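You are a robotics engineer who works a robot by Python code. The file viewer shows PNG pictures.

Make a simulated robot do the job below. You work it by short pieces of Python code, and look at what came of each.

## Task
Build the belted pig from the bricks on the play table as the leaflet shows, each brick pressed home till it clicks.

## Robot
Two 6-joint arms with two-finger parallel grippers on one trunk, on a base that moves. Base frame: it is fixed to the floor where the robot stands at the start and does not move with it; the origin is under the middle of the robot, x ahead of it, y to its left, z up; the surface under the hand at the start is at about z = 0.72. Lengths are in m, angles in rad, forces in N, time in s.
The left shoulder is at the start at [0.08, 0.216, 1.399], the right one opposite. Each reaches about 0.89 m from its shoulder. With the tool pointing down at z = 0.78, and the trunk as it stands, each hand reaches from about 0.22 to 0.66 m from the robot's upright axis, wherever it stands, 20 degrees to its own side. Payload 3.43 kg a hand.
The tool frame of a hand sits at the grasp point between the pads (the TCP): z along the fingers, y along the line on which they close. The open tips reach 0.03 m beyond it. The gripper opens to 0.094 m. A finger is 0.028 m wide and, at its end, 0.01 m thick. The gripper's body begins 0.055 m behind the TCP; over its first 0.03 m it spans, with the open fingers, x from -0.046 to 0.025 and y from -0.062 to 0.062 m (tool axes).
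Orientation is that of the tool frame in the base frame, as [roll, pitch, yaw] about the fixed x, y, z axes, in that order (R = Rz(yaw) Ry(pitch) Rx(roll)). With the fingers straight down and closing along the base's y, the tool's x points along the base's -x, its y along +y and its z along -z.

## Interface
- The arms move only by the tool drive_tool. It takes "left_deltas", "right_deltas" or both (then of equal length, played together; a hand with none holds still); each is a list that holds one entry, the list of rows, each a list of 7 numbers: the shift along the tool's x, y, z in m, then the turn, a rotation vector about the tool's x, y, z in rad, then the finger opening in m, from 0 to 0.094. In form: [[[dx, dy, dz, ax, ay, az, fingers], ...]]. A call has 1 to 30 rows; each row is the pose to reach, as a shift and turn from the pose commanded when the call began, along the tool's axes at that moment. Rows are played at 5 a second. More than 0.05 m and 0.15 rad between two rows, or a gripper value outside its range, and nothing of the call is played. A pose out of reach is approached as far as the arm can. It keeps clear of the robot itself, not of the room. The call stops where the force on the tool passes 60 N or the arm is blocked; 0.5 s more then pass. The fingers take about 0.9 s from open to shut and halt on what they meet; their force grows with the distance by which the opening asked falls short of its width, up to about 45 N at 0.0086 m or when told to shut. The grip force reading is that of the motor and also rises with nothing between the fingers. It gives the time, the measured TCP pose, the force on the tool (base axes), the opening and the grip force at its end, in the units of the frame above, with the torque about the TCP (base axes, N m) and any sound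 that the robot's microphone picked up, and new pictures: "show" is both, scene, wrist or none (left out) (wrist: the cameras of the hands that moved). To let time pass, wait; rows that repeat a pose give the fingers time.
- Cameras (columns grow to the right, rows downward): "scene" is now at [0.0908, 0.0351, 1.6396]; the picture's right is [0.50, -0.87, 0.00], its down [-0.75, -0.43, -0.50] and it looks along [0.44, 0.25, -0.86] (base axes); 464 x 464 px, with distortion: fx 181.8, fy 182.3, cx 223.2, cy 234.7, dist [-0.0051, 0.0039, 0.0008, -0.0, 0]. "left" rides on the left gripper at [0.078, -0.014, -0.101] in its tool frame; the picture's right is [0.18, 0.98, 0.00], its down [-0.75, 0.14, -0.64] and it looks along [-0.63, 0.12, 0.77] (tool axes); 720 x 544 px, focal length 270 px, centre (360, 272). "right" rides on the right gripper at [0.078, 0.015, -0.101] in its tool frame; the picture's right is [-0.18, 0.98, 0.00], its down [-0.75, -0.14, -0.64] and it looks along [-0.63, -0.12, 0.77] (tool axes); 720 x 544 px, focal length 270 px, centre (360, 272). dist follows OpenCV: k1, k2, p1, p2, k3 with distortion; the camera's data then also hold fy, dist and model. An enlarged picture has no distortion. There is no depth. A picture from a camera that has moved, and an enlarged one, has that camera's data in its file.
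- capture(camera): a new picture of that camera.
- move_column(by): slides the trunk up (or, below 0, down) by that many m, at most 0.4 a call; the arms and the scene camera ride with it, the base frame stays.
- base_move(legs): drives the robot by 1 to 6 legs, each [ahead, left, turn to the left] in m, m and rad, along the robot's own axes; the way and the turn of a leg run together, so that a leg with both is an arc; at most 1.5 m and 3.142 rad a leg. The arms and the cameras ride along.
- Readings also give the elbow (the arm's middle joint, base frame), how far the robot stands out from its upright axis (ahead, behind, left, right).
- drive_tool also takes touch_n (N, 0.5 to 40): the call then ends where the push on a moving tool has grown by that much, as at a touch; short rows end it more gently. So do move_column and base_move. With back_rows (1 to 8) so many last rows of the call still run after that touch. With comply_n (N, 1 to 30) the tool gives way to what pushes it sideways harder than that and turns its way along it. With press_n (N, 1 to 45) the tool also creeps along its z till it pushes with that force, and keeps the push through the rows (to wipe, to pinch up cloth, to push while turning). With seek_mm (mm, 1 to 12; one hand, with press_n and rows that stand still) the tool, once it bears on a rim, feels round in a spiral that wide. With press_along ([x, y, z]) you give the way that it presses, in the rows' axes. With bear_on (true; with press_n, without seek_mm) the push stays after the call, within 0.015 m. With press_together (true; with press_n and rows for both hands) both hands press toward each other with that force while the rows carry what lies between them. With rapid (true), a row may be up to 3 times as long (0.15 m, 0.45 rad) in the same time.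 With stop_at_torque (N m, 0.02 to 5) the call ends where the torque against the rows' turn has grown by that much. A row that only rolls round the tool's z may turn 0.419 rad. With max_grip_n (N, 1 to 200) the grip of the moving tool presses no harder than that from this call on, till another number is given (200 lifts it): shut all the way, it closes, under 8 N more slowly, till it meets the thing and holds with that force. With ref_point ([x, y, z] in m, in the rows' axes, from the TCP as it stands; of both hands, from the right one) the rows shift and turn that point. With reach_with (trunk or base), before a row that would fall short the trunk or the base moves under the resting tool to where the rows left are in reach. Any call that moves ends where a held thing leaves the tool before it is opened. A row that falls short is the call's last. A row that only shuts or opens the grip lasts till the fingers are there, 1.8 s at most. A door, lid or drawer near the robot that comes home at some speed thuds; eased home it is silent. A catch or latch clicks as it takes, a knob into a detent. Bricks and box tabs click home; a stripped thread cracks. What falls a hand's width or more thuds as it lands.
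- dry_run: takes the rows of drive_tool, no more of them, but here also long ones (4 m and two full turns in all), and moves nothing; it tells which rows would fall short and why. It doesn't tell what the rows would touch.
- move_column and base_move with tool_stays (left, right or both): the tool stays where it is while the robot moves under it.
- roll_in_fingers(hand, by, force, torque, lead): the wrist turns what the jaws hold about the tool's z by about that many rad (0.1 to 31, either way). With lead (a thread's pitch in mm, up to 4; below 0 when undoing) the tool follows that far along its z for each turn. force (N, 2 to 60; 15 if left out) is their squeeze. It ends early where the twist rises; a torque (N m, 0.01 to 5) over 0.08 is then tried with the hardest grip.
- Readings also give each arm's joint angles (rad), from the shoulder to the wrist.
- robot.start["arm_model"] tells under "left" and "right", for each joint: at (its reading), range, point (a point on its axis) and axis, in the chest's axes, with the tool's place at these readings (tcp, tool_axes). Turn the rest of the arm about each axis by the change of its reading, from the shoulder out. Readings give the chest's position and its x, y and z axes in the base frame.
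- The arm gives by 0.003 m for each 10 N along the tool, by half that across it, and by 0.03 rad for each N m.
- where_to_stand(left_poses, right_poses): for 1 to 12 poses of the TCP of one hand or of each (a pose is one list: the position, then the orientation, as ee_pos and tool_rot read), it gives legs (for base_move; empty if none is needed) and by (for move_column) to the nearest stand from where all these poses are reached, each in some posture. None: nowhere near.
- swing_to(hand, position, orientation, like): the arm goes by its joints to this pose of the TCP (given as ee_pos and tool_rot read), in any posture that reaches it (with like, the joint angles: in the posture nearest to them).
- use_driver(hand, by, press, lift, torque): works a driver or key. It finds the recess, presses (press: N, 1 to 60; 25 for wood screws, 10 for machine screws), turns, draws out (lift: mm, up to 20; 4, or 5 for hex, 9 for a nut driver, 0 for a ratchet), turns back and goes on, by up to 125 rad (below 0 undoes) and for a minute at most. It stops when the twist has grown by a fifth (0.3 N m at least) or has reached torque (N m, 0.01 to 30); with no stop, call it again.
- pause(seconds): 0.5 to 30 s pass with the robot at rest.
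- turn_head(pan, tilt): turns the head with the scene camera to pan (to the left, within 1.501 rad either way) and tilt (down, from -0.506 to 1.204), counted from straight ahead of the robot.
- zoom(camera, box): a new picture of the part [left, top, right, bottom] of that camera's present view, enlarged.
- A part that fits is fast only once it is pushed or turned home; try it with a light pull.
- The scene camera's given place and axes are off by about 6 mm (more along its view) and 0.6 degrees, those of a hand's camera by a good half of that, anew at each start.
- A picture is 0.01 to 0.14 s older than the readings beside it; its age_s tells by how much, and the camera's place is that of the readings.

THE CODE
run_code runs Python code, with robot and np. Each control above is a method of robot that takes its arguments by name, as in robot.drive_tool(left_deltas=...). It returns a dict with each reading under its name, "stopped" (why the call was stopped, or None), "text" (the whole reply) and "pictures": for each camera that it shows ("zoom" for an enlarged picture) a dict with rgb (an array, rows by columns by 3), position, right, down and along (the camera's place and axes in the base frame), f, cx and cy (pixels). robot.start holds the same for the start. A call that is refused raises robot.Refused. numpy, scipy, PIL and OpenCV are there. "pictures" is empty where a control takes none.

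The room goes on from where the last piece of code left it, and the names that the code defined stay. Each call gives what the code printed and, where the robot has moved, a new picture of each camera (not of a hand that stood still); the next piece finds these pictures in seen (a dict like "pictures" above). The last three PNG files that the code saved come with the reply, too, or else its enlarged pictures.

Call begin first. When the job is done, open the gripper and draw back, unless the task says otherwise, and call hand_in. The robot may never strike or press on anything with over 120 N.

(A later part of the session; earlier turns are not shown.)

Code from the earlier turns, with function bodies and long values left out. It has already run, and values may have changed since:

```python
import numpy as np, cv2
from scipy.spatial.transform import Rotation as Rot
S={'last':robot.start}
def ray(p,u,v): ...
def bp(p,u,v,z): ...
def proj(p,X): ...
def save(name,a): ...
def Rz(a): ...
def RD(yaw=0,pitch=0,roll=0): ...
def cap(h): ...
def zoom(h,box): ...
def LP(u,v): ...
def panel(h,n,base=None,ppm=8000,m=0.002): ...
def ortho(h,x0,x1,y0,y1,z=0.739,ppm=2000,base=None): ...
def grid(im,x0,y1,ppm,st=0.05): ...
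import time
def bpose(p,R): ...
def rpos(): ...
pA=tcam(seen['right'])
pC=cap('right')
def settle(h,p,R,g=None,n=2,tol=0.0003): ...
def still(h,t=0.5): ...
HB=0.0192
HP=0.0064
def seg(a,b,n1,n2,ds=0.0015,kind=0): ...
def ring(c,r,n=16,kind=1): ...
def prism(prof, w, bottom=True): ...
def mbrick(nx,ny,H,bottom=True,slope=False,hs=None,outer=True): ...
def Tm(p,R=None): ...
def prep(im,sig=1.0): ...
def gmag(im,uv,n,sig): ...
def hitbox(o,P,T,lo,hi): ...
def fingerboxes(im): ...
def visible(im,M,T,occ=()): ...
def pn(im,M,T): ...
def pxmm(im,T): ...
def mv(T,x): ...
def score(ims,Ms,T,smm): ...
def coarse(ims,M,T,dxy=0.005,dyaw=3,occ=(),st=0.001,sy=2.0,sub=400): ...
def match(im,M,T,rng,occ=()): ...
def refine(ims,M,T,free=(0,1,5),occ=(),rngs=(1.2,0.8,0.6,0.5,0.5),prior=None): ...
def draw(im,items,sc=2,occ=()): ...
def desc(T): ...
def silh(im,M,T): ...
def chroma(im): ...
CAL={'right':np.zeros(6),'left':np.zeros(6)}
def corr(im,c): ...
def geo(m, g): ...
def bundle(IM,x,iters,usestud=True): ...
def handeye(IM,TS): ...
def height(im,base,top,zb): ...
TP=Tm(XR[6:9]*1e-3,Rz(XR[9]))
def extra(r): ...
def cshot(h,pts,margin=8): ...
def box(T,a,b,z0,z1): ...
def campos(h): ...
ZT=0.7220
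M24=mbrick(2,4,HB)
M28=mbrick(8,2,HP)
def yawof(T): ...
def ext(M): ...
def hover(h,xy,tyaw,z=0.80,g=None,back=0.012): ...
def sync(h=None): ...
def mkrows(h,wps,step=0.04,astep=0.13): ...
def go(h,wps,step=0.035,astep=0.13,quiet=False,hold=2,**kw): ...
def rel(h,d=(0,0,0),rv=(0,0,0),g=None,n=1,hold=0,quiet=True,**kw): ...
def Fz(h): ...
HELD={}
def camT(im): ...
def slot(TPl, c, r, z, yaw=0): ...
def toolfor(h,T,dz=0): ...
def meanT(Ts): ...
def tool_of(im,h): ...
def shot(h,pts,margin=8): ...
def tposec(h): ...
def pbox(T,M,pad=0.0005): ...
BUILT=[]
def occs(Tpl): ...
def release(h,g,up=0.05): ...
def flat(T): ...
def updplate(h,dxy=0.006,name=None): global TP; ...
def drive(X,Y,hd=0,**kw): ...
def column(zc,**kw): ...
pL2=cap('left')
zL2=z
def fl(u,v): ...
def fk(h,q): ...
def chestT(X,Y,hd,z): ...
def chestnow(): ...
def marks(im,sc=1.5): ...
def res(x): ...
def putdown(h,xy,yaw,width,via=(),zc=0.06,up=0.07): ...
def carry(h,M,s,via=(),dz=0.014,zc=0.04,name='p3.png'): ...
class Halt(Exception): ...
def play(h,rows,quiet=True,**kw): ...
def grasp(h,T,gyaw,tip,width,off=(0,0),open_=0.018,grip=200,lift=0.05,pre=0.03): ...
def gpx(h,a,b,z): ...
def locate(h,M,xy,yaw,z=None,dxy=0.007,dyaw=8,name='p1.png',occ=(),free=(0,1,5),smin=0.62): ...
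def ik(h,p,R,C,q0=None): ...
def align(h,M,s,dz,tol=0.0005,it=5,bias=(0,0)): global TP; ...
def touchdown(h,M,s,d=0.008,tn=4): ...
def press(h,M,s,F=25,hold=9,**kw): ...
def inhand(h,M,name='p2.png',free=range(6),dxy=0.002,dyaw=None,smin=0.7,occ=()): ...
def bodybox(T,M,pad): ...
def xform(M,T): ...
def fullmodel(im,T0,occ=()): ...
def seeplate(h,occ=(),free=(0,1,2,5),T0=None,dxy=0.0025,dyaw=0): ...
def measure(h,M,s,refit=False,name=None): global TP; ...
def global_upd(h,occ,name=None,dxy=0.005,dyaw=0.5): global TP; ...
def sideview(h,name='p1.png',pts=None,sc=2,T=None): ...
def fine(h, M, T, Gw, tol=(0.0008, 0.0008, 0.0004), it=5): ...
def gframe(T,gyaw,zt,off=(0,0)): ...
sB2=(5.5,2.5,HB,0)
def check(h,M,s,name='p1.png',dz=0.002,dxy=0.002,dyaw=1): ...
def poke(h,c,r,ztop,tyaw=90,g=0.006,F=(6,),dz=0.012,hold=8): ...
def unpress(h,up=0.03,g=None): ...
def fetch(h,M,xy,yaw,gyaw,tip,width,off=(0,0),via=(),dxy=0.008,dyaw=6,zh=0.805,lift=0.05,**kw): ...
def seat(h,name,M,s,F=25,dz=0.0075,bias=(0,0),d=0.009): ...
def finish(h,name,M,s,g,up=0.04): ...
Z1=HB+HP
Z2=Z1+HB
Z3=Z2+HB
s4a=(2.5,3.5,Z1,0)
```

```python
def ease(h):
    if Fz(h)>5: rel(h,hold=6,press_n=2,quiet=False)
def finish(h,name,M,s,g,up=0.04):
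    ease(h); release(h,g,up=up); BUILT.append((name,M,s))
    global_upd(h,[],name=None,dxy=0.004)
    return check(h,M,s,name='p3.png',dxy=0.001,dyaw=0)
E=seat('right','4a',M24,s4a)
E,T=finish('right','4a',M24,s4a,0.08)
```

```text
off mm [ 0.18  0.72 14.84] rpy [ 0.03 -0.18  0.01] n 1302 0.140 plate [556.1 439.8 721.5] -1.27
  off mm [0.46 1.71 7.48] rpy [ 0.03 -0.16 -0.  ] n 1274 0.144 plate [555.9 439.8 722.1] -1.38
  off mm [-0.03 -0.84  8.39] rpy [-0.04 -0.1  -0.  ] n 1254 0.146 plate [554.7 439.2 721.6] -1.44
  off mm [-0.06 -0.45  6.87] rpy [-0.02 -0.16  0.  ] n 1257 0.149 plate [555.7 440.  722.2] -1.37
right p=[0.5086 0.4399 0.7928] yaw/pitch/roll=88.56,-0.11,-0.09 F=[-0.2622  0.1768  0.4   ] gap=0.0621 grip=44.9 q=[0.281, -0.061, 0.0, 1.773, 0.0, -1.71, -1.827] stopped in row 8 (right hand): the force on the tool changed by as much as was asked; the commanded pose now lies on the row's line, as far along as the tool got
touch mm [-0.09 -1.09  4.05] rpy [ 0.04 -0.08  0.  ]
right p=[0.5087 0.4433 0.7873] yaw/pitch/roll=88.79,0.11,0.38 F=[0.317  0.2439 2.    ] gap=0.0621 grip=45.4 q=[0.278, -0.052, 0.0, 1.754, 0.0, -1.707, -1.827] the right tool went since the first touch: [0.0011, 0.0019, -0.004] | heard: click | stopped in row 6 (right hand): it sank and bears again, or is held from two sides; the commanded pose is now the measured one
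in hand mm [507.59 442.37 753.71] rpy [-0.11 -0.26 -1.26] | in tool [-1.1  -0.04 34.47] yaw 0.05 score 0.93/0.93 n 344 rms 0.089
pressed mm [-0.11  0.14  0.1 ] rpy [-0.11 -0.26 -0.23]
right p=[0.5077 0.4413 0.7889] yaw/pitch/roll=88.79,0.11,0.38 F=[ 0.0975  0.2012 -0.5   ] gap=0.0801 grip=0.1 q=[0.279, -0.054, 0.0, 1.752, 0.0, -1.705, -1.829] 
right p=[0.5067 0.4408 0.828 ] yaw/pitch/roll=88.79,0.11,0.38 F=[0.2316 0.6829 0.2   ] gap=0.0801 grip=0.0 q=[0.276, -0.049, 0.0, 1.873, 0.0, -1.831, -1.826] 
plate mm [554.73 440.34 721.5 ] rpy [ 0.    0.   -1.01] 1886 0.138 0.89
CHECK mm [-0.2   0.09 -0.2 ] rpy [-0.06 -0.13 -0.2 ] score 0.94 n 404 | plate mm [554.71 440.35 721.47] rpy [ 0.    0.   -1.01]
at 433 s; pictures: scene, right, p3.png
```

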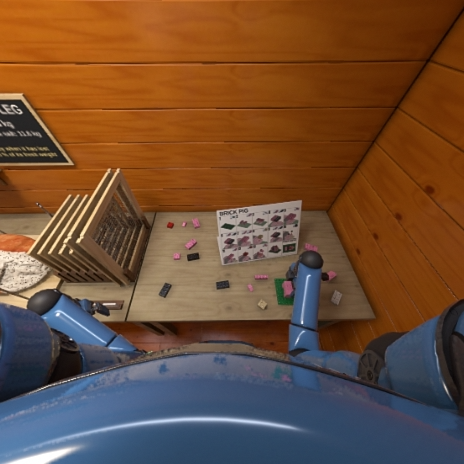

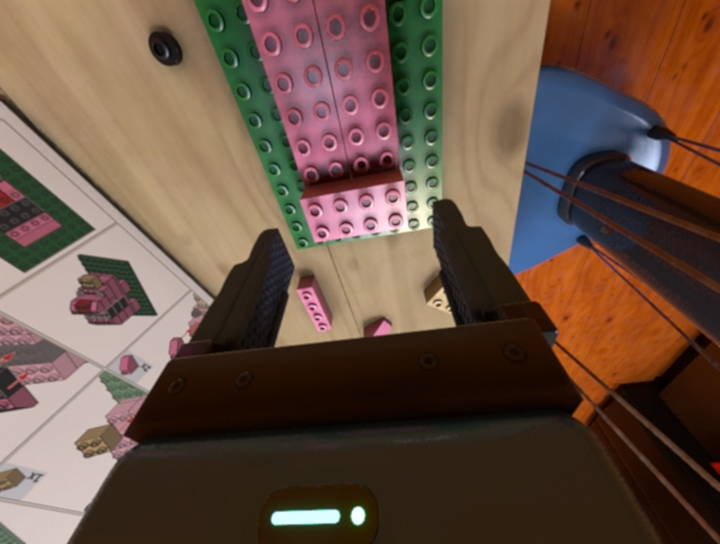

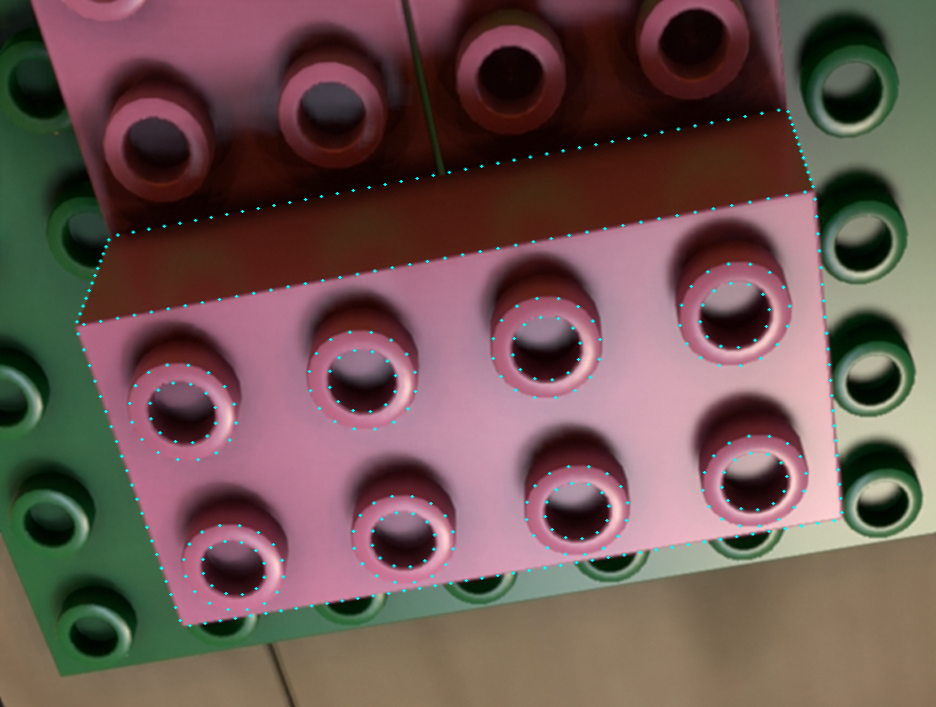

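```python
def carry(h,M,s,via=(),dz=0.014,zc=0.03,name='p3.png',off=(0,0)):
    o=np.array([off[0],off[1],0])
    p,R=toolfor(h,slot(TP,*s),dz)
    go(h,[*via,(p+o+[0,0,zc],R)],quiet=True)
    Tb=Tm(*tposec(h))@HELD[h]
    global_upd(h,[pbox(Tb,M)],name)
    p,R=toolfor(h,slot(TP,*s),dz)
    r=go(h,[(p+o,R)],step=0.005,touch_n=4)
    if r['stopped']: raise Halt('touched while carrying')
fetch('right',M24,(0.198,0.467),-82,90,0.005,0.064,off=(0.0015,0),via=[([0.42,0.43,0.84],None)])
s4b=(4.5,3.5,Z1,0)
carry('right',M24,s4b,via=[([0.33,0.44,0.84],RD(70))],off=(0.003,0))
```

```text
located mm [198.   469.09 721.21] rpy [  0.     0.   -80.69] score 0.89/0.90 n 391 rms 0.121
right p=[0.1971 0.4681 0.7554] yaw/pitch/roll=9.43,-0.29,-0.09 F=[-0.2133 -0.5427  1.    ] gap=0.0621 grip=45.1 q=[-0.559, 0.162, 0.0, 1.396, 0.0, -1.562, 0.393] 
right p=[0.1973 0.4681 0.8057] yaw/pitch/roll=9.43,-0.17,-0.09 F=[ 0.6281 -0.6523  0.2   ] gap=0.0621 grip=44.7 q=[-0.559, 0.155, 0.0, 1.56, 0.0, -1.719, 0.391] 
in hand mm [198.24 470.03 772.56] rpy [  0.55  -0.46 -81.1 ] | in tool [-2.4  -0.15 33.85] yaw 0.64 score 0.87/0.86 n 333 rms 0.147
plate mm [554.02 439.77 721.01] rpy [ 0.    0.   -1.08] 1596 0.165 0.86
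right p=[0.5443 0.4384 0.7994] yaw/pitch/roll=89.59,0.23,0.21 F=[ 0.1647 -0.378  -0.4   ] gap=0.0621 grip=45.1 q=[0.38, -0.03, 0.0, 1.763, 0.002, -1.738, -1.946]
at 448 s; pictures: scene, right, p1.png, p2.png, p3.png
```

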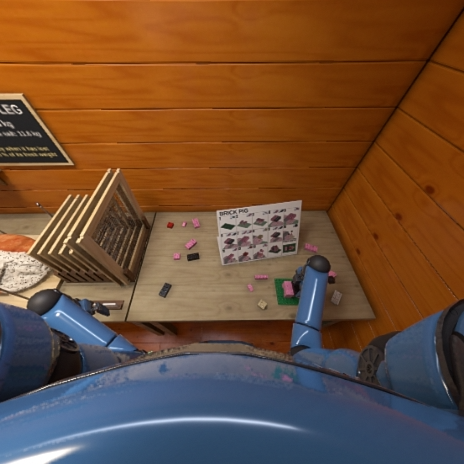

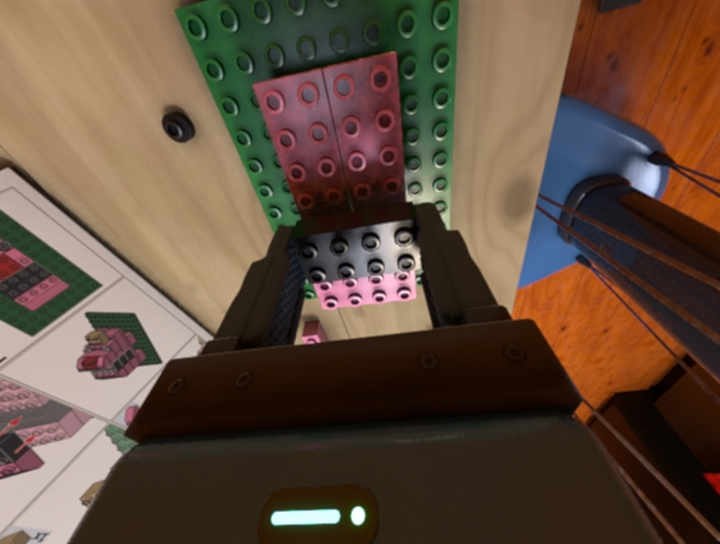

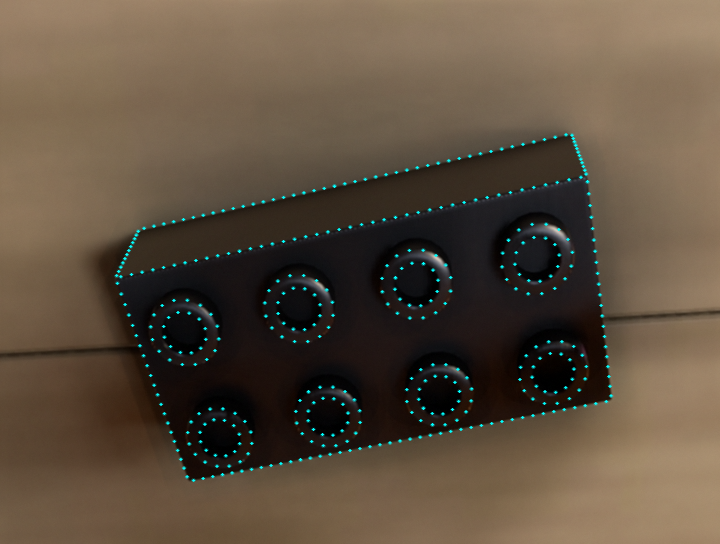

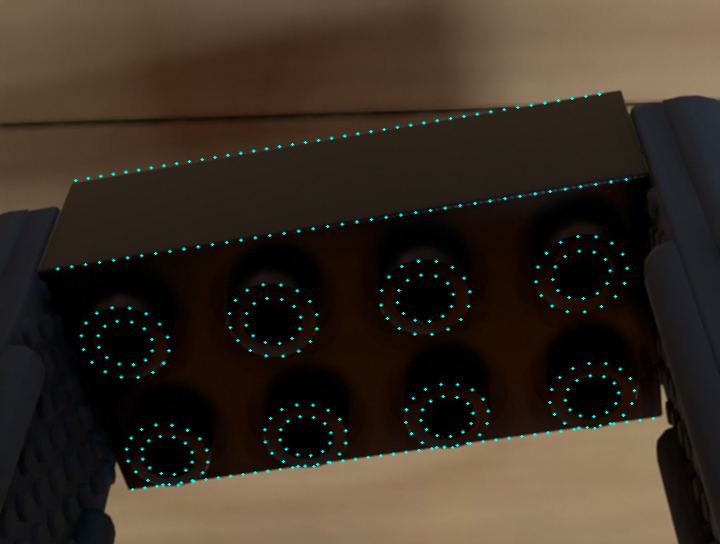

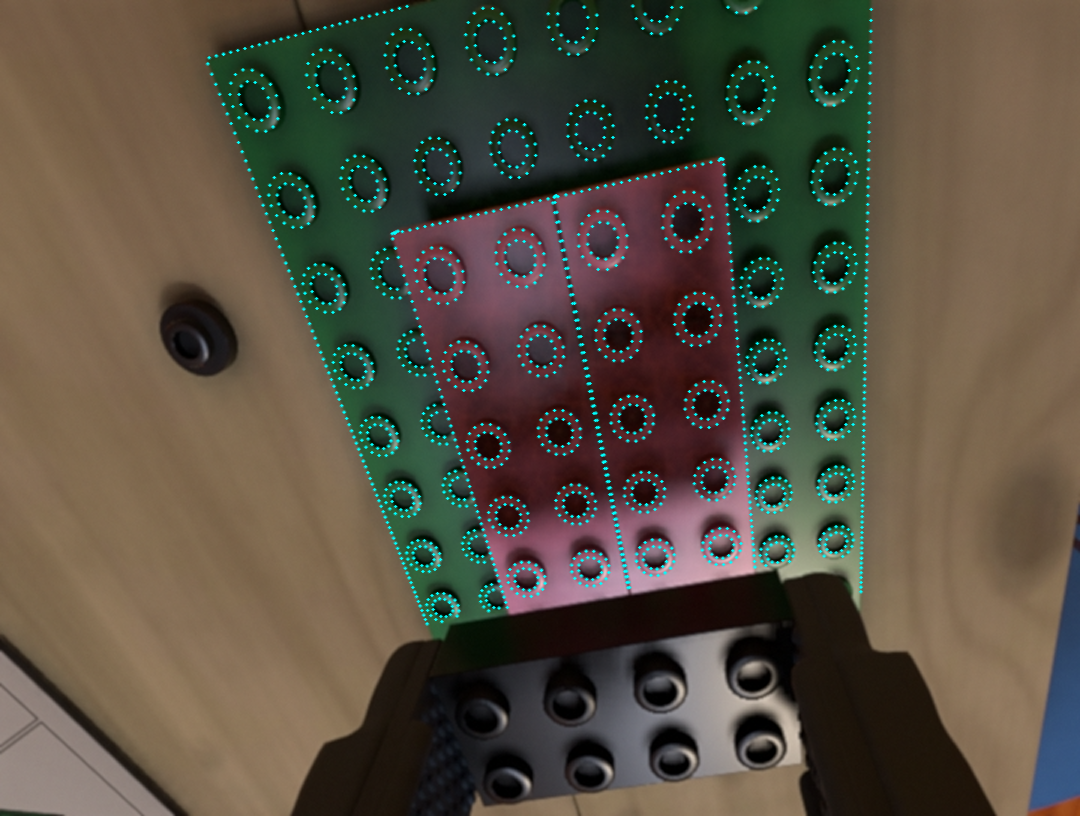

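```python
T,im=inhand('right',M24,dxy=0.001,dyaw=1)
E=seat('right','4b',M24,s4b,bias=(0.0004,0))
E,T=finish('right','4b',M24,s4b,0.08)
```

```text
in hand mm [542.39 437.3  765.84] rpy [-0.19 -0.15 -0.58] | in tool [-2.13  0.08 33.41] yaw 0.15 score 0.91/0.91 n 310 rms 0.122
  off mm [ 2.66 -1.93 12.59] rpy [-0.19 -0.15  0.48] n 1477 0.174 plate [555.8 439.  721.3] -1.07
  off mm [0.37 0.74 8.27] rpy [-0.2  -0.29 -0.03] n 1455 0.176 plate [556.2 439.4 722.2] -0.95
  off mm [0.19 0.07 7.63] rpy [-0.24  0.3  -0.03] n 1410 0.176 plate [555.6 439.3 721.9] -1.07
right p=[0.5413 0.44   0.7904] yaw/pitch/roll=88.96,0.63,0.26 F=[-0.378  -0.1647  1.2   ] gap=0.0621 grip=45.1 q=[0.379, -0.026, 0.0, 1.731, 0.01, -1.712, -1.932] stopped in row 8 (right hand): the force on the tool changed by as much as was asked; the commanded pose now lies on the row's line, as far along as the tool got
touch mm [0.11 0.07 3.67] rpy [-0.24  0.39 -0.04]
right p=[0.5409 0.4401 0.7876] yaw/pitch/roll=89.07,0.23,-0.09 F=[-0.9934 -3.7925 24.9   ] gap=0.0621 grip=44.8 q=[0.377, -0.024, 0.0, 1.712, 0.005, -1.693, -1.932] heard: click
in hand mm [538.36 439.61 754.6 ] rpy [-0.37  1.14 -0.86] | in tool [-2.58  0.25 33.2 ] yaw 0.02 score 0.88/0.89 n 296 rms 0.121
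pressed mm [-0.39 -0.05  0.4 ] rpy [-0.37  1.14  0.07]
right p=[0.5411 0.4404 0.7877] yaw/pitch/roll=89.07,0.23,-0.09 F=[0.445  1.2256 1.8   ] gap=0.0621 grip=45.2 q=[0.377, -0.03, 0.0, 1.724, 0.005, -1.695, -1.93] 
right p=[0.541  0.4403 0.7872] yaw/pitch/roll=89.07,0.57,0.21 F=[ 0.3414 -0.1158 -0.8   ] gap=0.0802 grip=0.1 q=[0.377, -0.026, 0.0, 1.719, 0.009, -1.702, -1.932] 
right p=[0.5414 0.4403 0.8265] yaw/pitch/roll=89.07,0.57,0.21 F=[1.1767 0.2745 0.2   ] gap=0.0802 grip=0.0 q=[0.377, -0.017, 0.0, 1.834, 0.009, -1.826, -1.93] 
plate mm [555.16 439.86 722.34] rpy [ 0.    0.   -1.03] 2104 0.186 0.89
CHECK mm [-0.68  0.06  0.13] rpy [-0.12  1.4  -0.03] score 0.93 n 386 | plate mm [555.17 439.85 722.34] rpy [ 0.    0.   -1.02]
at 459 s; pictures: scene, right, p2.png, p3.png
```

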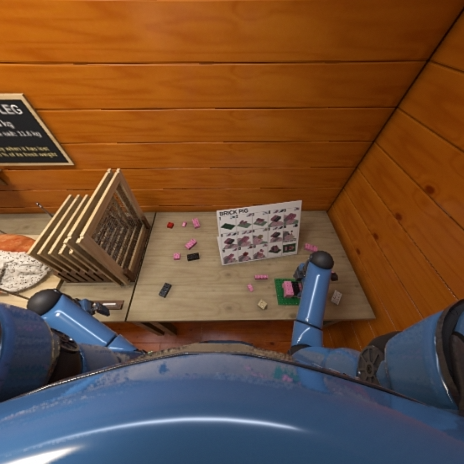

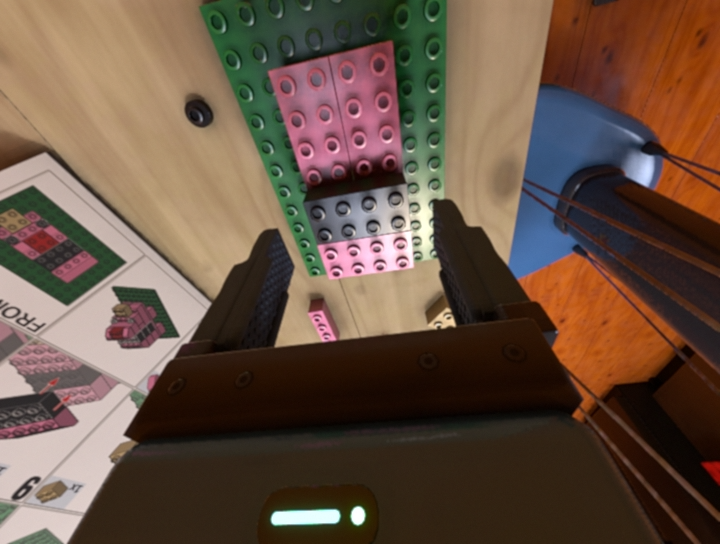

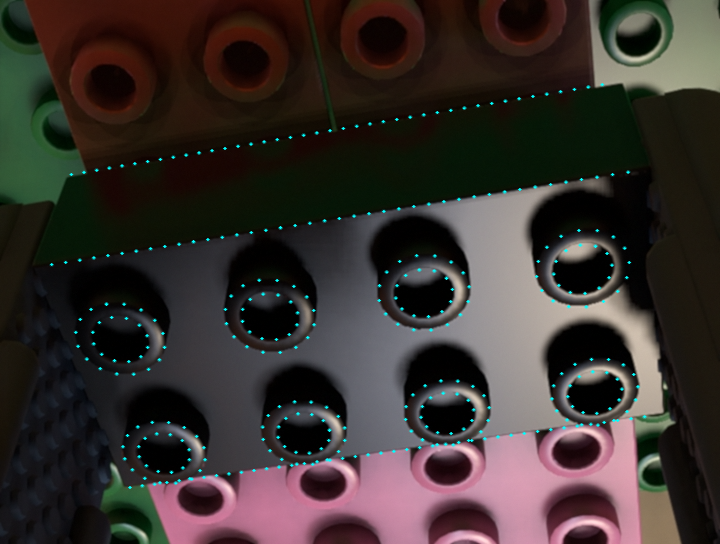

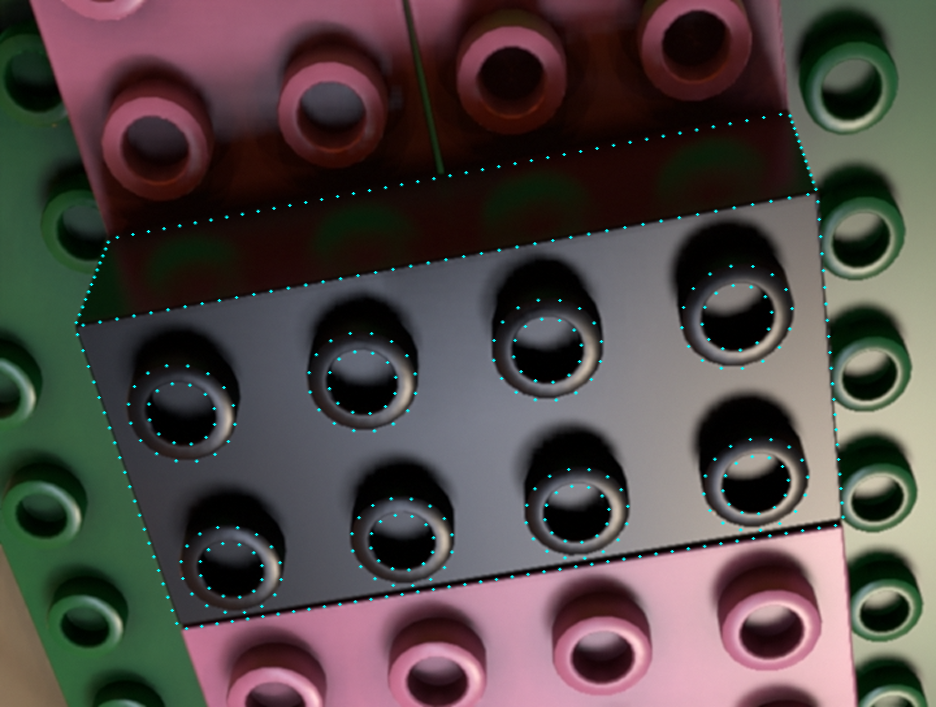

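```python
im=corr(cap('right'),CAL['right']); rb=rpos()
save('p1.png',cv2.resize(im['rgb'][60:400,480:720],None,fx=3,fy=3)); stay_im=im; print(rb)
```

```text
[ 0.1998  0.0404 -0.1146]
at 459 s; pictures: p1.png
```

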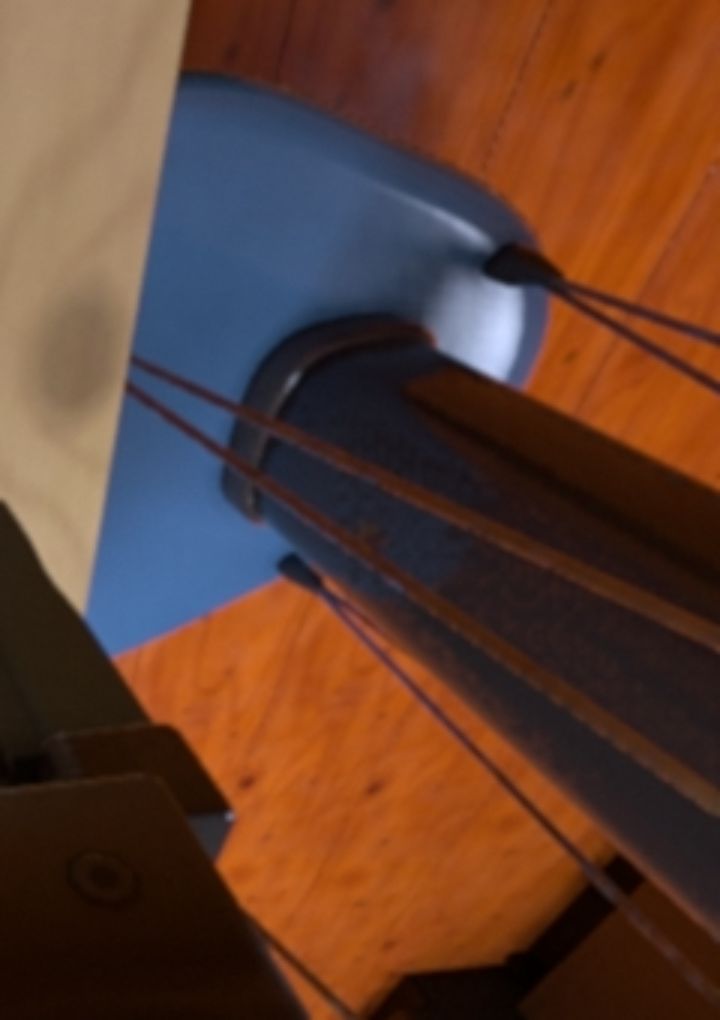

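```python
def plane(im,a,b,base):
    o,d1=ray(im,*a);_,d2=ray(im,*b);n=np.cross(d1,d2);n/=np.linalg.norm(n);return n,n@(o-np.array([base[0],base[1],0]))
f=lambda u,v:(480+u/3,60+v/3)
for a1,b1,a2,b2 in [((507,148),(720,190),f(132,360),f(720,640)),((507,148),(720,232),f(128,387),f(720,810))]:
    n1,c1=plane(pC,a1,b1,(0.1858,-0.0753)); n2,c2=plane(stay_im,a2,b2,rb)
    for z in (0.25,0.6,0.72,1.2):
        print(z,np.linalg.solve([n1[:2],n2[:2]],[c1-n1[2]*z,c2-n2[2]*z]),end=' ')
    print()
def tri(ims,uvs):
    A=np.zeros((3,3));b=np.zeros(3)
    for im,uv in zip(ims,uvs):
        o,d=ray(im,*uv);d/=np.linalg.norm(d);P=np.eye(3)-np.outer(d,d);A+=P;b+=P@o
    return np.linalg.solve(A,b)
print('anchor R',tri([pC,pA],[(507,148),(436,213)])-[0.1858,-0.0753,0],'anchor L',tri([pC,pA],[(517,239),(402,281)])-[0.1858,-0.0753,0])
```

```text
0.25 [0.1627 0.1563] 0.6 [0.1598 0.07  ] 0.72 [0.1588 0.0404] 1.2 [ 0.1549 -0.078 ] 
0.25 [0.1656 0.1542] 0.6 [0.1431 0.0986] 0.72 [0.1354 0.0795] 1.2 [0.1046 0.0033] 
anchor R [0.1824 0.1561 0.3169] anchor L [-0.0948  0.2261  0.2993]
at 459 s; pictures: none, as the robot has not moved
```

```python
go('right',[([0.50,0.46,0.90],RD(30,10),0.094),([0.28,0.56,1.05],RD(10,45))])
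V1=corr(cap('right'),CAL['right'])
zf=zoom('scene',[190,190,330,330])
go('right',[([0.55,0.60,1.06],RD(10,45))])
V2=corr(cap('right'),CAL['right'])
save('p1.png',cv2.resize(V1['rgb'][:340],None,fx=2,fy=2));save('p2.png',cv2.resize(V2['rgb'][:340],None,fx=2,fy=2))
```

```text
right p=[0.2824 0.561  1.0518] yaw/pitch/roll=9.83,44.63,0.02 F=[-0.1281  0.6585 -0.5   ] gap=0.0939 grip=0.2 q=[-0.347, 0.096, 0.0, 2.272, -0.124, -1.595, 0.122] 
right p=[0.5479 0.6003 1.0572] yaw/pitch/roll=9.95,44.63,0.15 F=[ 0.3476 -0.6158 -0.2   ] gap=0.0939 grip=0.0 q=[0.436, 0.23, 0.0, 2.103, 0.419, -1.646, -0.429]
at 465 s; pictures: scene, right, p1.png, p2.png
```

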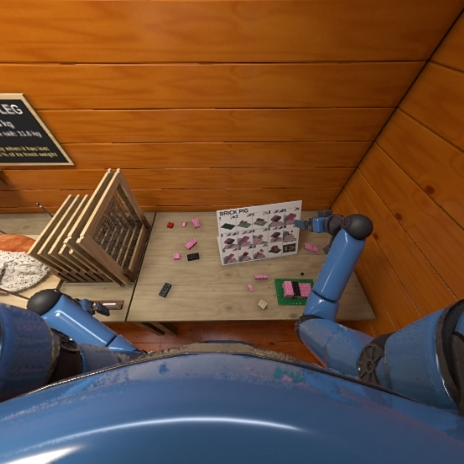

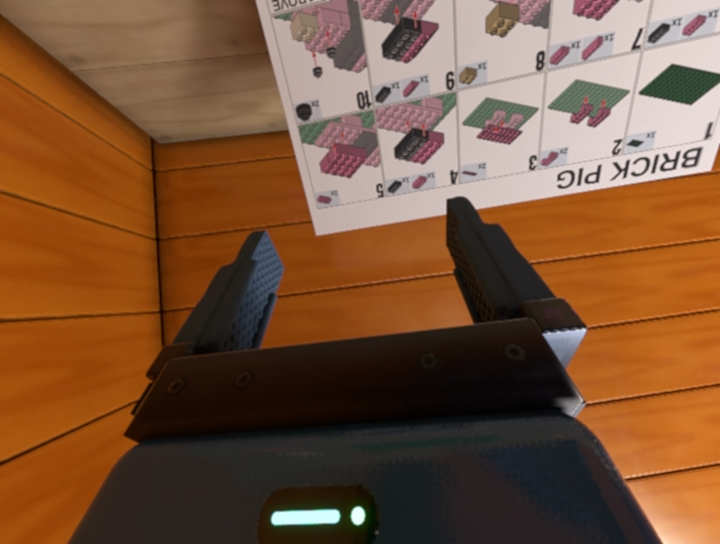

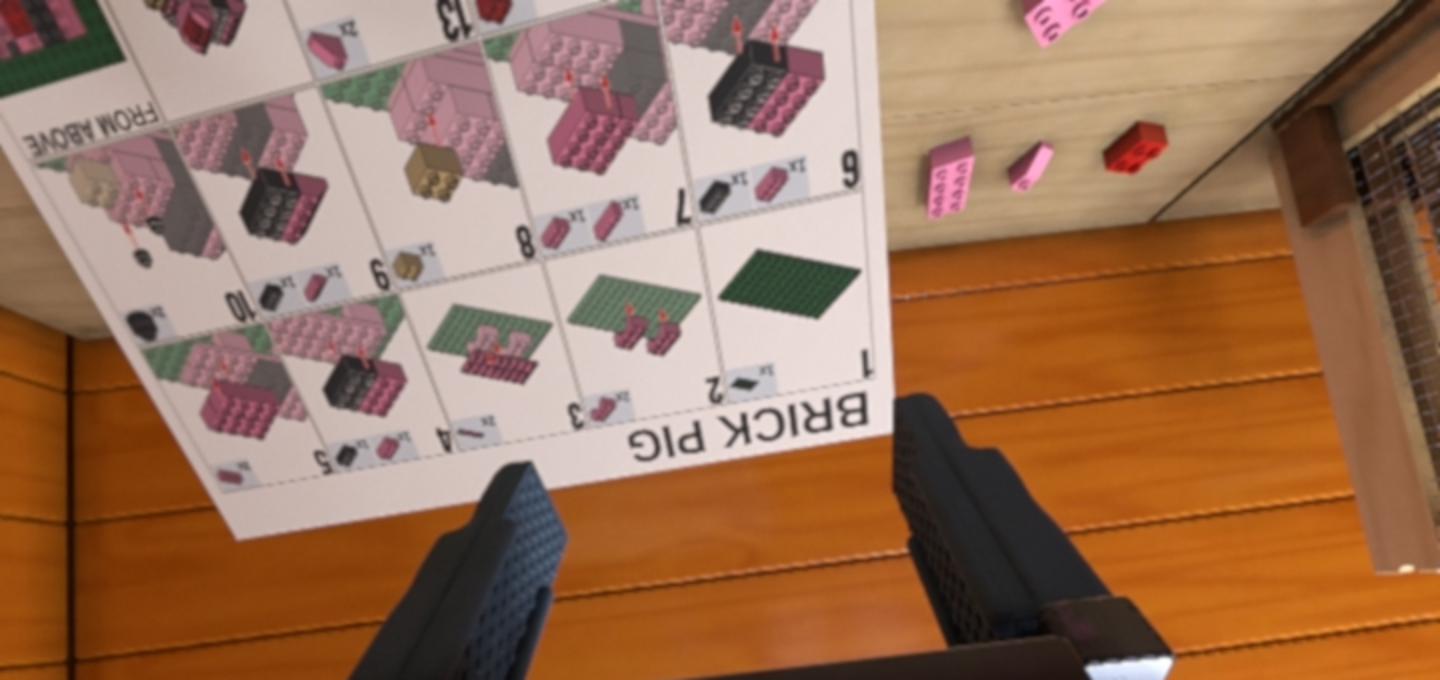

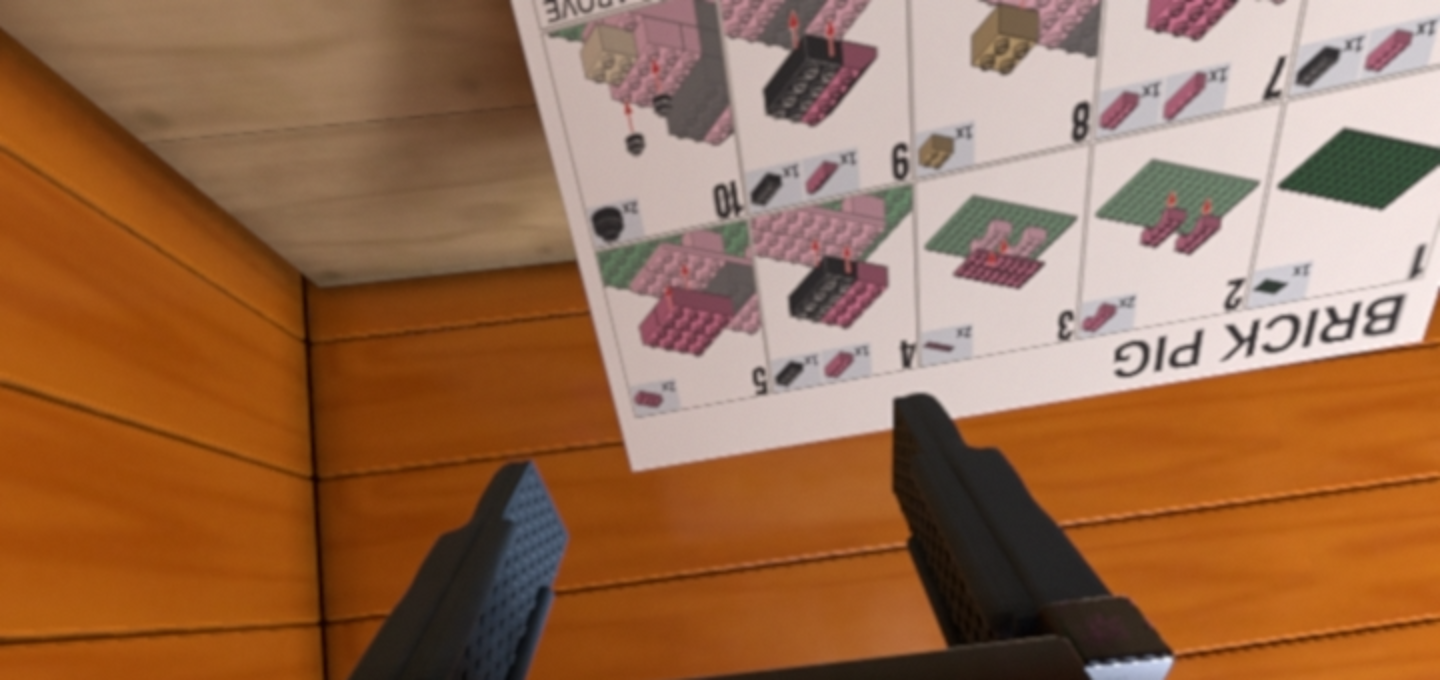

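```python
h2=lambda u,v:(u/2,v/2)
LTR=tri([V1,V2],[h2(239,540),h2(632,471)]); LTL=tri([V1,V2],[h2(892,432),h2(1425,341)]); print(LTL,LTR,np.linalg.norm(LTR-LTL))
print('corner',tri([V1,V2],[h2(72,522),h2(315,478)]),tri([V1,V2],[h2(72,662),h2(322,622)]))
print('table corner',bp(V2,*h2(318,287),.722),bp(V1,*h2(1152,221),.722))
s=cap('scene'); C=chestnow(); P,_=fk('right',S['last']['right_joint angles']); P=P@C[:3,:3].T+C[:3,3]
z=zoom('scene',[285,195,385,335]); a=cv2.resize(z['rgb'],None,fx=2,fy=2)
for X,rad in [(P[5],0.04),(P[4],0.04),(P[5]*.5+P[4]*.5,0.04),(P[3],0.04),(P[6],0.04)]:
    ang=np.linspace(0,2*np.pi,40); v=X-z['position'];v/=np.linalg.norm(v);e1=np.cross(v,[0,0,1]);e1/=np.linalg.norm(e1);e2=np.cross(v,e1)
    for u,v_ in proj(z,X+rad*(np.outer(np.cos(ang),e1)+np.outer(np.sin(ang),e2)))*2: cv2.circle(a,(int(u),int(v_)),1,(0,255,0),-1)
save('p1.png',a)
```

```text
[0.1737 0.718  0.9877] [0.5836 0.7964 0.9867] 0.41735239053691625
corner [0.8973 0.9858 0.9079] [0.8976 0.9855 1.0444]
table corner [0.8803 0.9791 0.722 ] [-0.2434  0.9601  0.722 ]
at 465 s; pictures: p1.png
```

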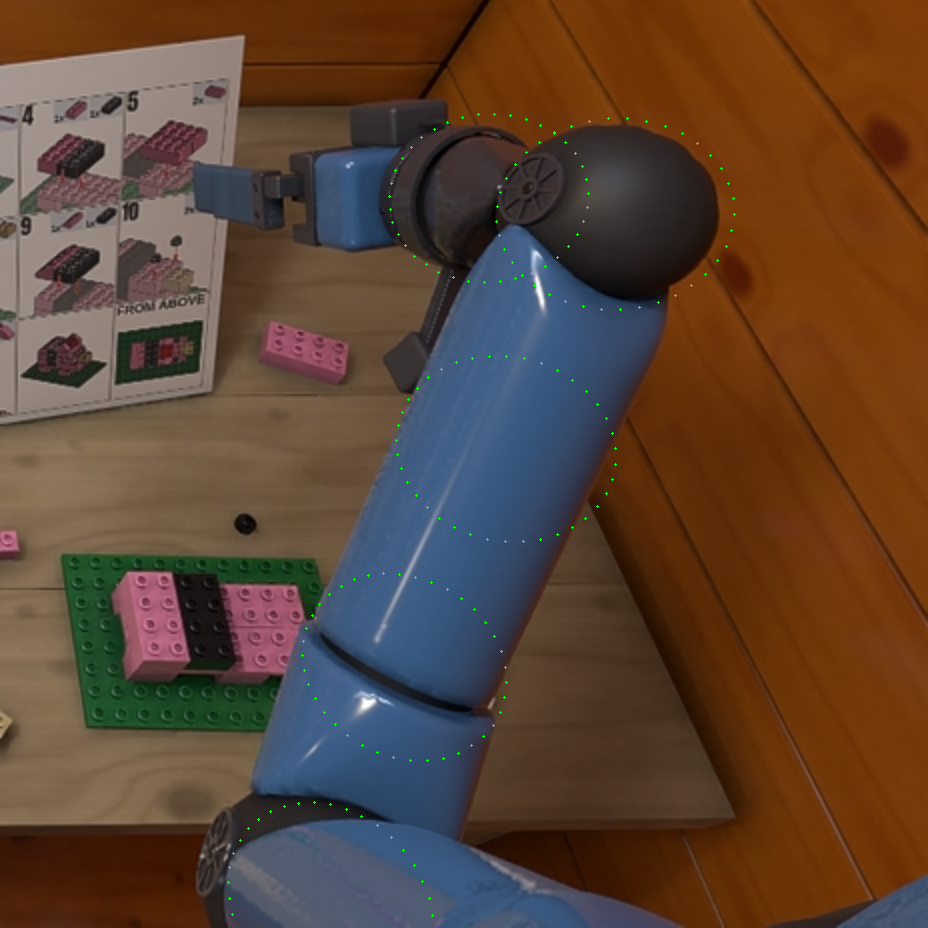

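```python
LBL=np.array([0.198,0.577,0.724]);LBR=LBL+(LTR-LTL)
def d_leaf(P):
    e1=LBR-LBL;L1=np.linalg.norm(e1);e1=e1/L1;e2=LTL-LBL;e2=e2-e1*(e2@e1);L2=np.linalg.norm(e2);e2/=L2
    q=P-LBL;a=np.clip(q@e1,0,L1);b=np.clip(q@e2,0,L2);return np.linalg.norm(q-np.outer(a,e1)-np.outer(b,e2),axis=1)-0.002
def d_wall(P): return np.minimum(0.9855+(P[:,0]-0.897)*0.018-P[:,1],0.897+(0.985-P[:,1])*0.018-P[:,0])
def d_rack(P):
    lo=np.array([-0.6,0.45,0.7]);hi=np.array([-0.257,0.88,1.12]);return np.linalg.norm(P-np.clip(P,lo,hi),axis=1)
def spheres(h,q,C):
    P,T=fk(h,q);P=P@C[:3,:3].T+C[:3,3];T=C@T;out=[]
    for a,b,r,n in((P[1],P[3],0.06,6),(P[3],P[4],0.05,3),(P[4],P[5],0.04,16),(P[5],T[:3,3]-0.10*T[:3,2],0.038,5)):
        out+=[[*x,r] for x in np.linspace(a,b,n)]
    sg=1 if h=='right' else -1
    for x,y,z,r in [(xx,yy,zz,0.012) for xx in(-0.036,0.015) for yy in(-0.052,0,0.052) for zz in(-0.065,-0.09)]+[(0.083,0.015*sg,-0.106,0.022),(0.05,0.01*sg,-0.115,0.015)]:
        out.append([*(T[:3,:3]@[x,y,z]+T[:3,3]),r])
    return np.array(out)
def clear(h,q,C):
    s=spheres(h,q,C);P=s[:,:3];r=s[:,3]
    return np.array([(d_leaf(P)-r).min(),(d_wall(P)-r).min(),(d_rack(P)-r).min(),(P[:,2]-r-ZT)[P[:,1]>0.26].min()])
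def maxY(hd):
    return 0.297-max((Rz(hd)@np.array([sx*0.145,0.085,0]))[1] for sx in(-1,1))
def bestfor(h,xy,tip,Rs,Xs,hds):
    out=[]
    for lab,R in Rs:
        p=np.array([xy[0],xy[1],ZT+tip])-0.03*R[:,2]
        for X in Xs:
            for hd in hds:
                Y=maxY(hd); sh=chestT(X,Y,hd,0)@np.array([0.08,0.216 if h=='left' else -0.216,0,1]); w=p-0.205*R[:,2]
                D=np.hypot(*(w-sh[:3])[:2])
                if D>0.66: continue
                zc=min(w[2]+np.sqrt(0.678**2-D*D),1.5);C=chestT(X,Y,hd,zc)
                q,e=ik(h,p,R,C,q0=[0,0.7,0,0.5,0,-1.2,0])
                if e<0.001: c=clear(h,q,C); out.append((c[:3].min(),lab,X,round(Y,3),hd,round(zc,3),c.round(3),q.round(2)))
    out.sort(key=lambda a:-a[0]);return out
Rs=[((y,pt,ro),Rot.from_euler('x',pt,degrees=True).as_matrix()@Rot.from_euler('y',ro,degrees=True).as_matrix()@RD(y)) for y in(0,) for pt in(0,-5,-10) for ro in (0,)]
for n,xy,tip in(('E',(0.259,0.903),0.01),('eye',(0.366,0.90),0.002),('F',(0.47,0.893),0.01)):
    for h,hds in(('right',(30,45,60,75)),('left',(-30,-45,-60,-75))):
        o=bestfor(h,xy,tip,Rs,(0.25,0.3,0.35,0.4,0.45,0.5),hds); print(n,h)
        for l in o[:2]: print('  ',l)
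```

```text
E right
   (np.float64(0.005112093006290765), (0, 0, 0), 0.25, np.float64(0.135), 75, np.float64(1.378), array([0.005, 0.022, 0.44 , 0.093]), array([ 1.36,  0.7 ,  0.  ,  0.48, -0.  , -1.17, -0.06]))
   (np.float64(0.00405767060936893), (0, 0, 0), 0.3, np.float64(0.135), 75, np.float64(1.378), array([0.004, 0.022, 0.452, 0.093]), array([ 1.27,  0.7 ,  0.  ,  0.48, -0.  , -1.17,  0.04]))
E left
   (np.float64(0.004534862112930985), (0, 0, 0), 0.25, np.float64(0.135), -75, np.float64(1.378), array([0.005, 0.022, 0.452, 0.093]), array([ 1.33,  0.7 ,  0.  ,  0.47, -0.  , -1.17, -0.02]))
   (np.float64(0.0024667077380973804), (0, 0, 0), 0.3, np.float64(0.135), -75, np.float64(1.374), array([0.002, 0.022, 0.452, 0.093]), array([ 1.42,  0.71,  0.  ,  0.47, -0.  , -1.18, -0.11]))
eye right
   (np.float64(-0.010358323136393413), (0, 0, 0), 0.35, np.float64(0.135), 75, np.float64(1.373), array([-0.01 ,  0.027,  0.542,  0.085]), array([ 1.38,  0.69,  0.  ,  0.48, -0.  , -1.17, -0.07]))
   (np.float64(-0.010534433423296172), (0, 0, 0), 0.3, np.float64(0.135), 75, np.float64(1.365), array([-0.011,  0.027,  0.509,  0.085]), array([ 1.47,  0.7 ,  0.  ,  0.48, -0.  , -1.18, -0.16]))
eye left
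   (np.float64(-0.01004847910632848), (0, 0, 0), 0.3, np.float64(0.135), -75, np.float64(1.372), array([-0.01 ,  0.027,  0.538,  0.085]), array([ 1.23,  0.69,  0.  ,  0.47, -0.  , -1.17,  0.08]))
   (np.float64(-0.010282352664563489), (0, 0, 0), 0.25, np.float64(0.135), -75, np.float64(1.364), array([-0.01 ,  0.027,  0.504,  0.085]), array([ 1.13,  0.71,  0.  ,  0.47, -0.  , -1.18,  0.17]))
F right
   (np.float64(-0.010381806095849634), (0, -5, 0), 0.45, np.float64(0.135), 75, np.float64(1.362), array([-0.01 ,  0.024,  0.643,  0.09 ]), array([ 1.38,  0.72,  0.  ,  0.48, -0.01, -1.29, -0.07]))
   (np.float64(-0.010468875216464064), (0, -5, 0), 0.5, np.float64(0.135), 75, np.float64(1.364), array([-0.01 ,  0.024,  0.663,  0.09 ]), array([ 1.29,  0.72,  0.  ,  0.48,  0.  , -1.29,  0.02]))
F left
   (np.float64(-0.010081494408226449), (0, -5, 0), 0.45, np.float64(0.135), -75, np.float64(1.364), array([-0.01 ,  0.024,  0.663,  0.09 ]), array([ 1.31,  0.72,  0.  ,  0.47, -0.  , -1.28, -0.  ]))
   (np.float64(-0.010185354822926693), (0, -5, 0), 0.4, np.float64(0.135), -75, np.float64(1.361), array([-0.01 ,  0.024,  0.639,  0.09 ]), array([ 1.22,  0.73,  0.  ,  0.47,  0.01, -1.29,  0.09]))
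at 465 s; pictures: none, as the robot has not moved
```

```python
c2=corr(pL2,CAL['left'])
g1a,g1b,g2b=bp(c2,98,82,.724),bp(c2,267,126,.724),bp(c2,277,218,.724); print(g1a,g1b,g2b,'flap',bp(c2,271,61,.723),bp(c2,282,232,.723))
e1=(LBR-LBL)/np.linalg.norm(LBR-LBL); print((g1b-LBL)@e1,(g2b-LBL)@e1)
o,d=ray(c2,200,230); t=((g1b-o)@e1)/(d@e1); print('gusset rear edge point',o+t*d)
zc2=corr(zL2,CAL['left'])
for n,pts in dict(E=[(192,247),(235,290),(364,239)],F=[(387,52),(462,95),(501,84)]).items():
    P=[bp(zc2,*fl(*p),.7412)[:2] for p in pts]; print(n,P,(P[0]+P[2])/2)
print(bp(zc2,*fl(370,160),.727))
```

```text
[0.2693 0.5995 0.724 ] [0.241  0.7706 0.724 ] [0.4981 0.814  0.724 ] flap [0.1576 0.7666 0.723 ] [0.5729 0.8346 0.723 ]
0.07861209769645691 0.33925996946585757
gusset rear edge point [0.249  0.7305 0.8681]
E [array([0.2417, 0.9368]), array([0.2267, 0.9103]), array([0.2836, 0.8797])] [0.2626 0.9082]
F [array([0.4788, 0.9334]), array([0.4456, 0.8785]), array([0.4742, 0.8624])] [0.4765 0.8979]
[0.3722 0.9059 0.727 ]
at 465 s; pictures: none, as the robot has not moved
```

```python
from scipy.spatial import cKDTree
GP=[]
for u in (0.079,0.339):
    a=LBL+e1*u; b=np.array([*(a[:2]+0.178*np.array([-e1[1],e1[0]])),0.724]); c=a+(LTL-LBL)*0.95
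    for s_ in np.linspace(0,1,40):
        for t_ in np.linspace(0,1-s_,max(2,int(30*(1-s_)))): GP.append(a+(c-a)*s_+(b-a)*t_)
GT=cKDTree(np.array(GP)); _dl=d_leaf
def d_leaf2(P): return np.minimum(_dl(P),GT.query(P)[0]-0.003)
def clear(h,q,C):
    s=spheres(h,q,C);P=s[:,:3];r=s[:,3]
    return np.array([(d_leaf2(P)-r).min(),(d_wall(P)-r).min(),(d_rack(P)-r).min(),(P[:,2]-r-ZT)[P[:,1]>0.26].min()])
def RL(az,lean,camup=True):
    # fingers point along azimuth az (deg from +X), leaning from straight down; closing axis level
    a,l=np.radians(az),np.radians(lean);f=np.array([np.cos(a),np.sin(a),0]);z=f*np.sin(l)+np.array([0,0,-np.cos(l)]);x=f*np.cos(l)+np.array([0,0,np.sin(l)])
    if not camup:x=-x
    return np.c_[x,np.cross(z,x),z]
def leanp(xy,R,low=0.002,ahead=0.004):
    # TCP such that the lowest fingertip corner is 'low' above the table, 'ahead' beyond the point
    c=min([0.03*R[:,2]+s*0.012*R[:,0] for s in(-1,1)],key=lambda v:v[2]);f=R[:,2].copy();f[2]=0;f/=np.linalg.norm(f)+1e-9
    return np.array([xy[0],xy[1],ZT+low])+ahead*f-c
def search(h,xy,azs,leans,Xs,hds,zs):
    out=[]
    for az in azs:
      for ln in leans:
        R=RL(az,ln);p=leanp(xy,R);w=p-0.205*R[:,2]
        for X in Xs:
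          for hd in hds:
            Y=maxY(hd); sh=chestT(X,Y,hd,0)@np.array([0.08,0.216 if h=='left' else -0.216,0,1]);D=np.hypot(*(w-sh[:3])[:2])
            if D>0.65: continue
            zc=min(w[2]+np.sqrt(0.665**2-D*D),1.45);C=chestT(X,Y,hd,zc)
            s=1 if az<90 else -1
            q,e=ik(h,p,R,C,q0=[0,0.7,0,0.6,1.0,-1.3,2.0*(1 if h=='left' else 1)])
            if e>0.001: q,e=ik(h,p,R,C,q0=[0,0.7,0,0.6,1.0,-1.3,-1.0])
            if e<0.001: c=clear(h,q,C); out.append((round(min(c[:3].min(),c[3]+0.015),4),az,ln,X,round(Y,3),hd,round(zc,3),c.round(3),q.round(2)))
    out.sort(key=lambda a:-a[0]);return out
t=time.time()
PE,PY,PF=(0.2626,0.9082),(0.372,0.906),(0.4765,0.898)
for n,h,xy,azs,leans,Xs,hds in [('E','left',PE,(0,15,30),(30,45,60),(0.17,0.25),(0,-20),),('eye','left',PY,(0,10,20),(60,70,80),(0.12,0.2),(0,-20)),('F','right',PF,(150,165,175),(50,60,70),(0.42,0.5),(0,20)),('eye','right',PY,(170,180),(70,80),(0.45,0.55),(0,20))]:
    o=search(h,xy,azs,leans,Xs,hds,None);print(n,h,time.time()-t)
    for l in o[:4]: print('  ',*l)
```

```text
E left 0.7938575744628906
   0.0317 30 60 0.17 0.212 0 1.242 [0.049 0.04  0.186 0.017] [-0.26  0.62  0.    0.69  1.08 -0.76  1.74]
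   0.0317 30 60 0.17 0.168 -20 1.285 [0.049 0.04  0.218 0.017] [ 0.15  0.54  0.    0.69  1.17 -0.78  1.6 ]
   0.0317 30 60 0.25 0.212 0 1.263 [0.049 0.04  0.248 0.017] [-0.12  0.58  0.    0.69  1.13 -0.87  1.61]
   0.0317 30 60 0.25 0.168 -20 1.296 [0.048 0.04  0.277 0.017] [ 0.31  0.52  0.    0.69  1.18 -0.91  1.5 ]
eye left 1.4899537563323975
   0.0299 20 60 0.12 0.212 0 1.097 [0.039 0.03  0.156 0.017] [-0.48  0.87  0.    0.69  0.87 -0.87  2.06]
   0.0254 20 60 0.12 0.168 -20 1.181 [0.025 0.03  0.181 0.017] [-0.09  0.73  0.    0.69  0.99 -0.82  1.88]
   0.0168 10 60 0.12 0.212 0 1.02 [0.053 0.017 0.154 0.017] [-0.45  0.99  0.    0.69  0.91 -1.11  2.01]
   0.0168 10 60 0.12 0.168 -20 1.13 [0.036 0.017 0.178 0.017] [-0.05  0.82  0.    0.69  1.   -1.04  1.82]
F right 2.3004696369171143
   0.023 175 60 0.42 0.212 0 1.159 [0.025 0.023 0.779 0.017] [ 0.06  0.77  0.    0.69  1.05 -1.49  1.49]
   0.023 175 60 0.5 0.212 0 1.157 [0.036 0.023 0.779 0.017] [-0.08  0.77  0.    0.69  1.06 -1.37  1.56]
   0.023 175 60 0.5 0.168 20 1.203 [0.036 0.023 0.779 0.017] [ 0.34  0.69  0.    0.69  1.07 -1.39  1.45]
   0.0219 165 60 0.42 0.212 0 1.216 [0.022 0.036 0.771 0.017] [ 0.05  0.67  0.    0.69  1.08 -1.28  1.49]
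eye right 2.666206121444702
   -0.0021 170 80 0.55 0.212 0 1.063 [ 0.001  0.023  0.692 -0.017] [-0.29  0.8   0.    0.69  1.41 -1.1   1.57]
   -0.0021 180 80 0.55 0.212 0 0.968 [ 0.003  0.008  0.702 -0.017] [-0.27  0.96  0.    0.69  1.37 -1.32  1.69]
   -0.0069 180 70 0.55 0.212 0 0.996 [-0.007  0.007  0.693 -0.   ] [-0.29  0.97  0.    0.69  1.19 -1.34  1.76]
   -0.0081 170 80 0.55 0.168 20 1.126 [-0.008  0.023  0.692 -0.017] [ 0.11  0.7   0.    0.69  1.46 -1.14  1.44]
at 465 s; pictures: none, as the robot has not moved
```

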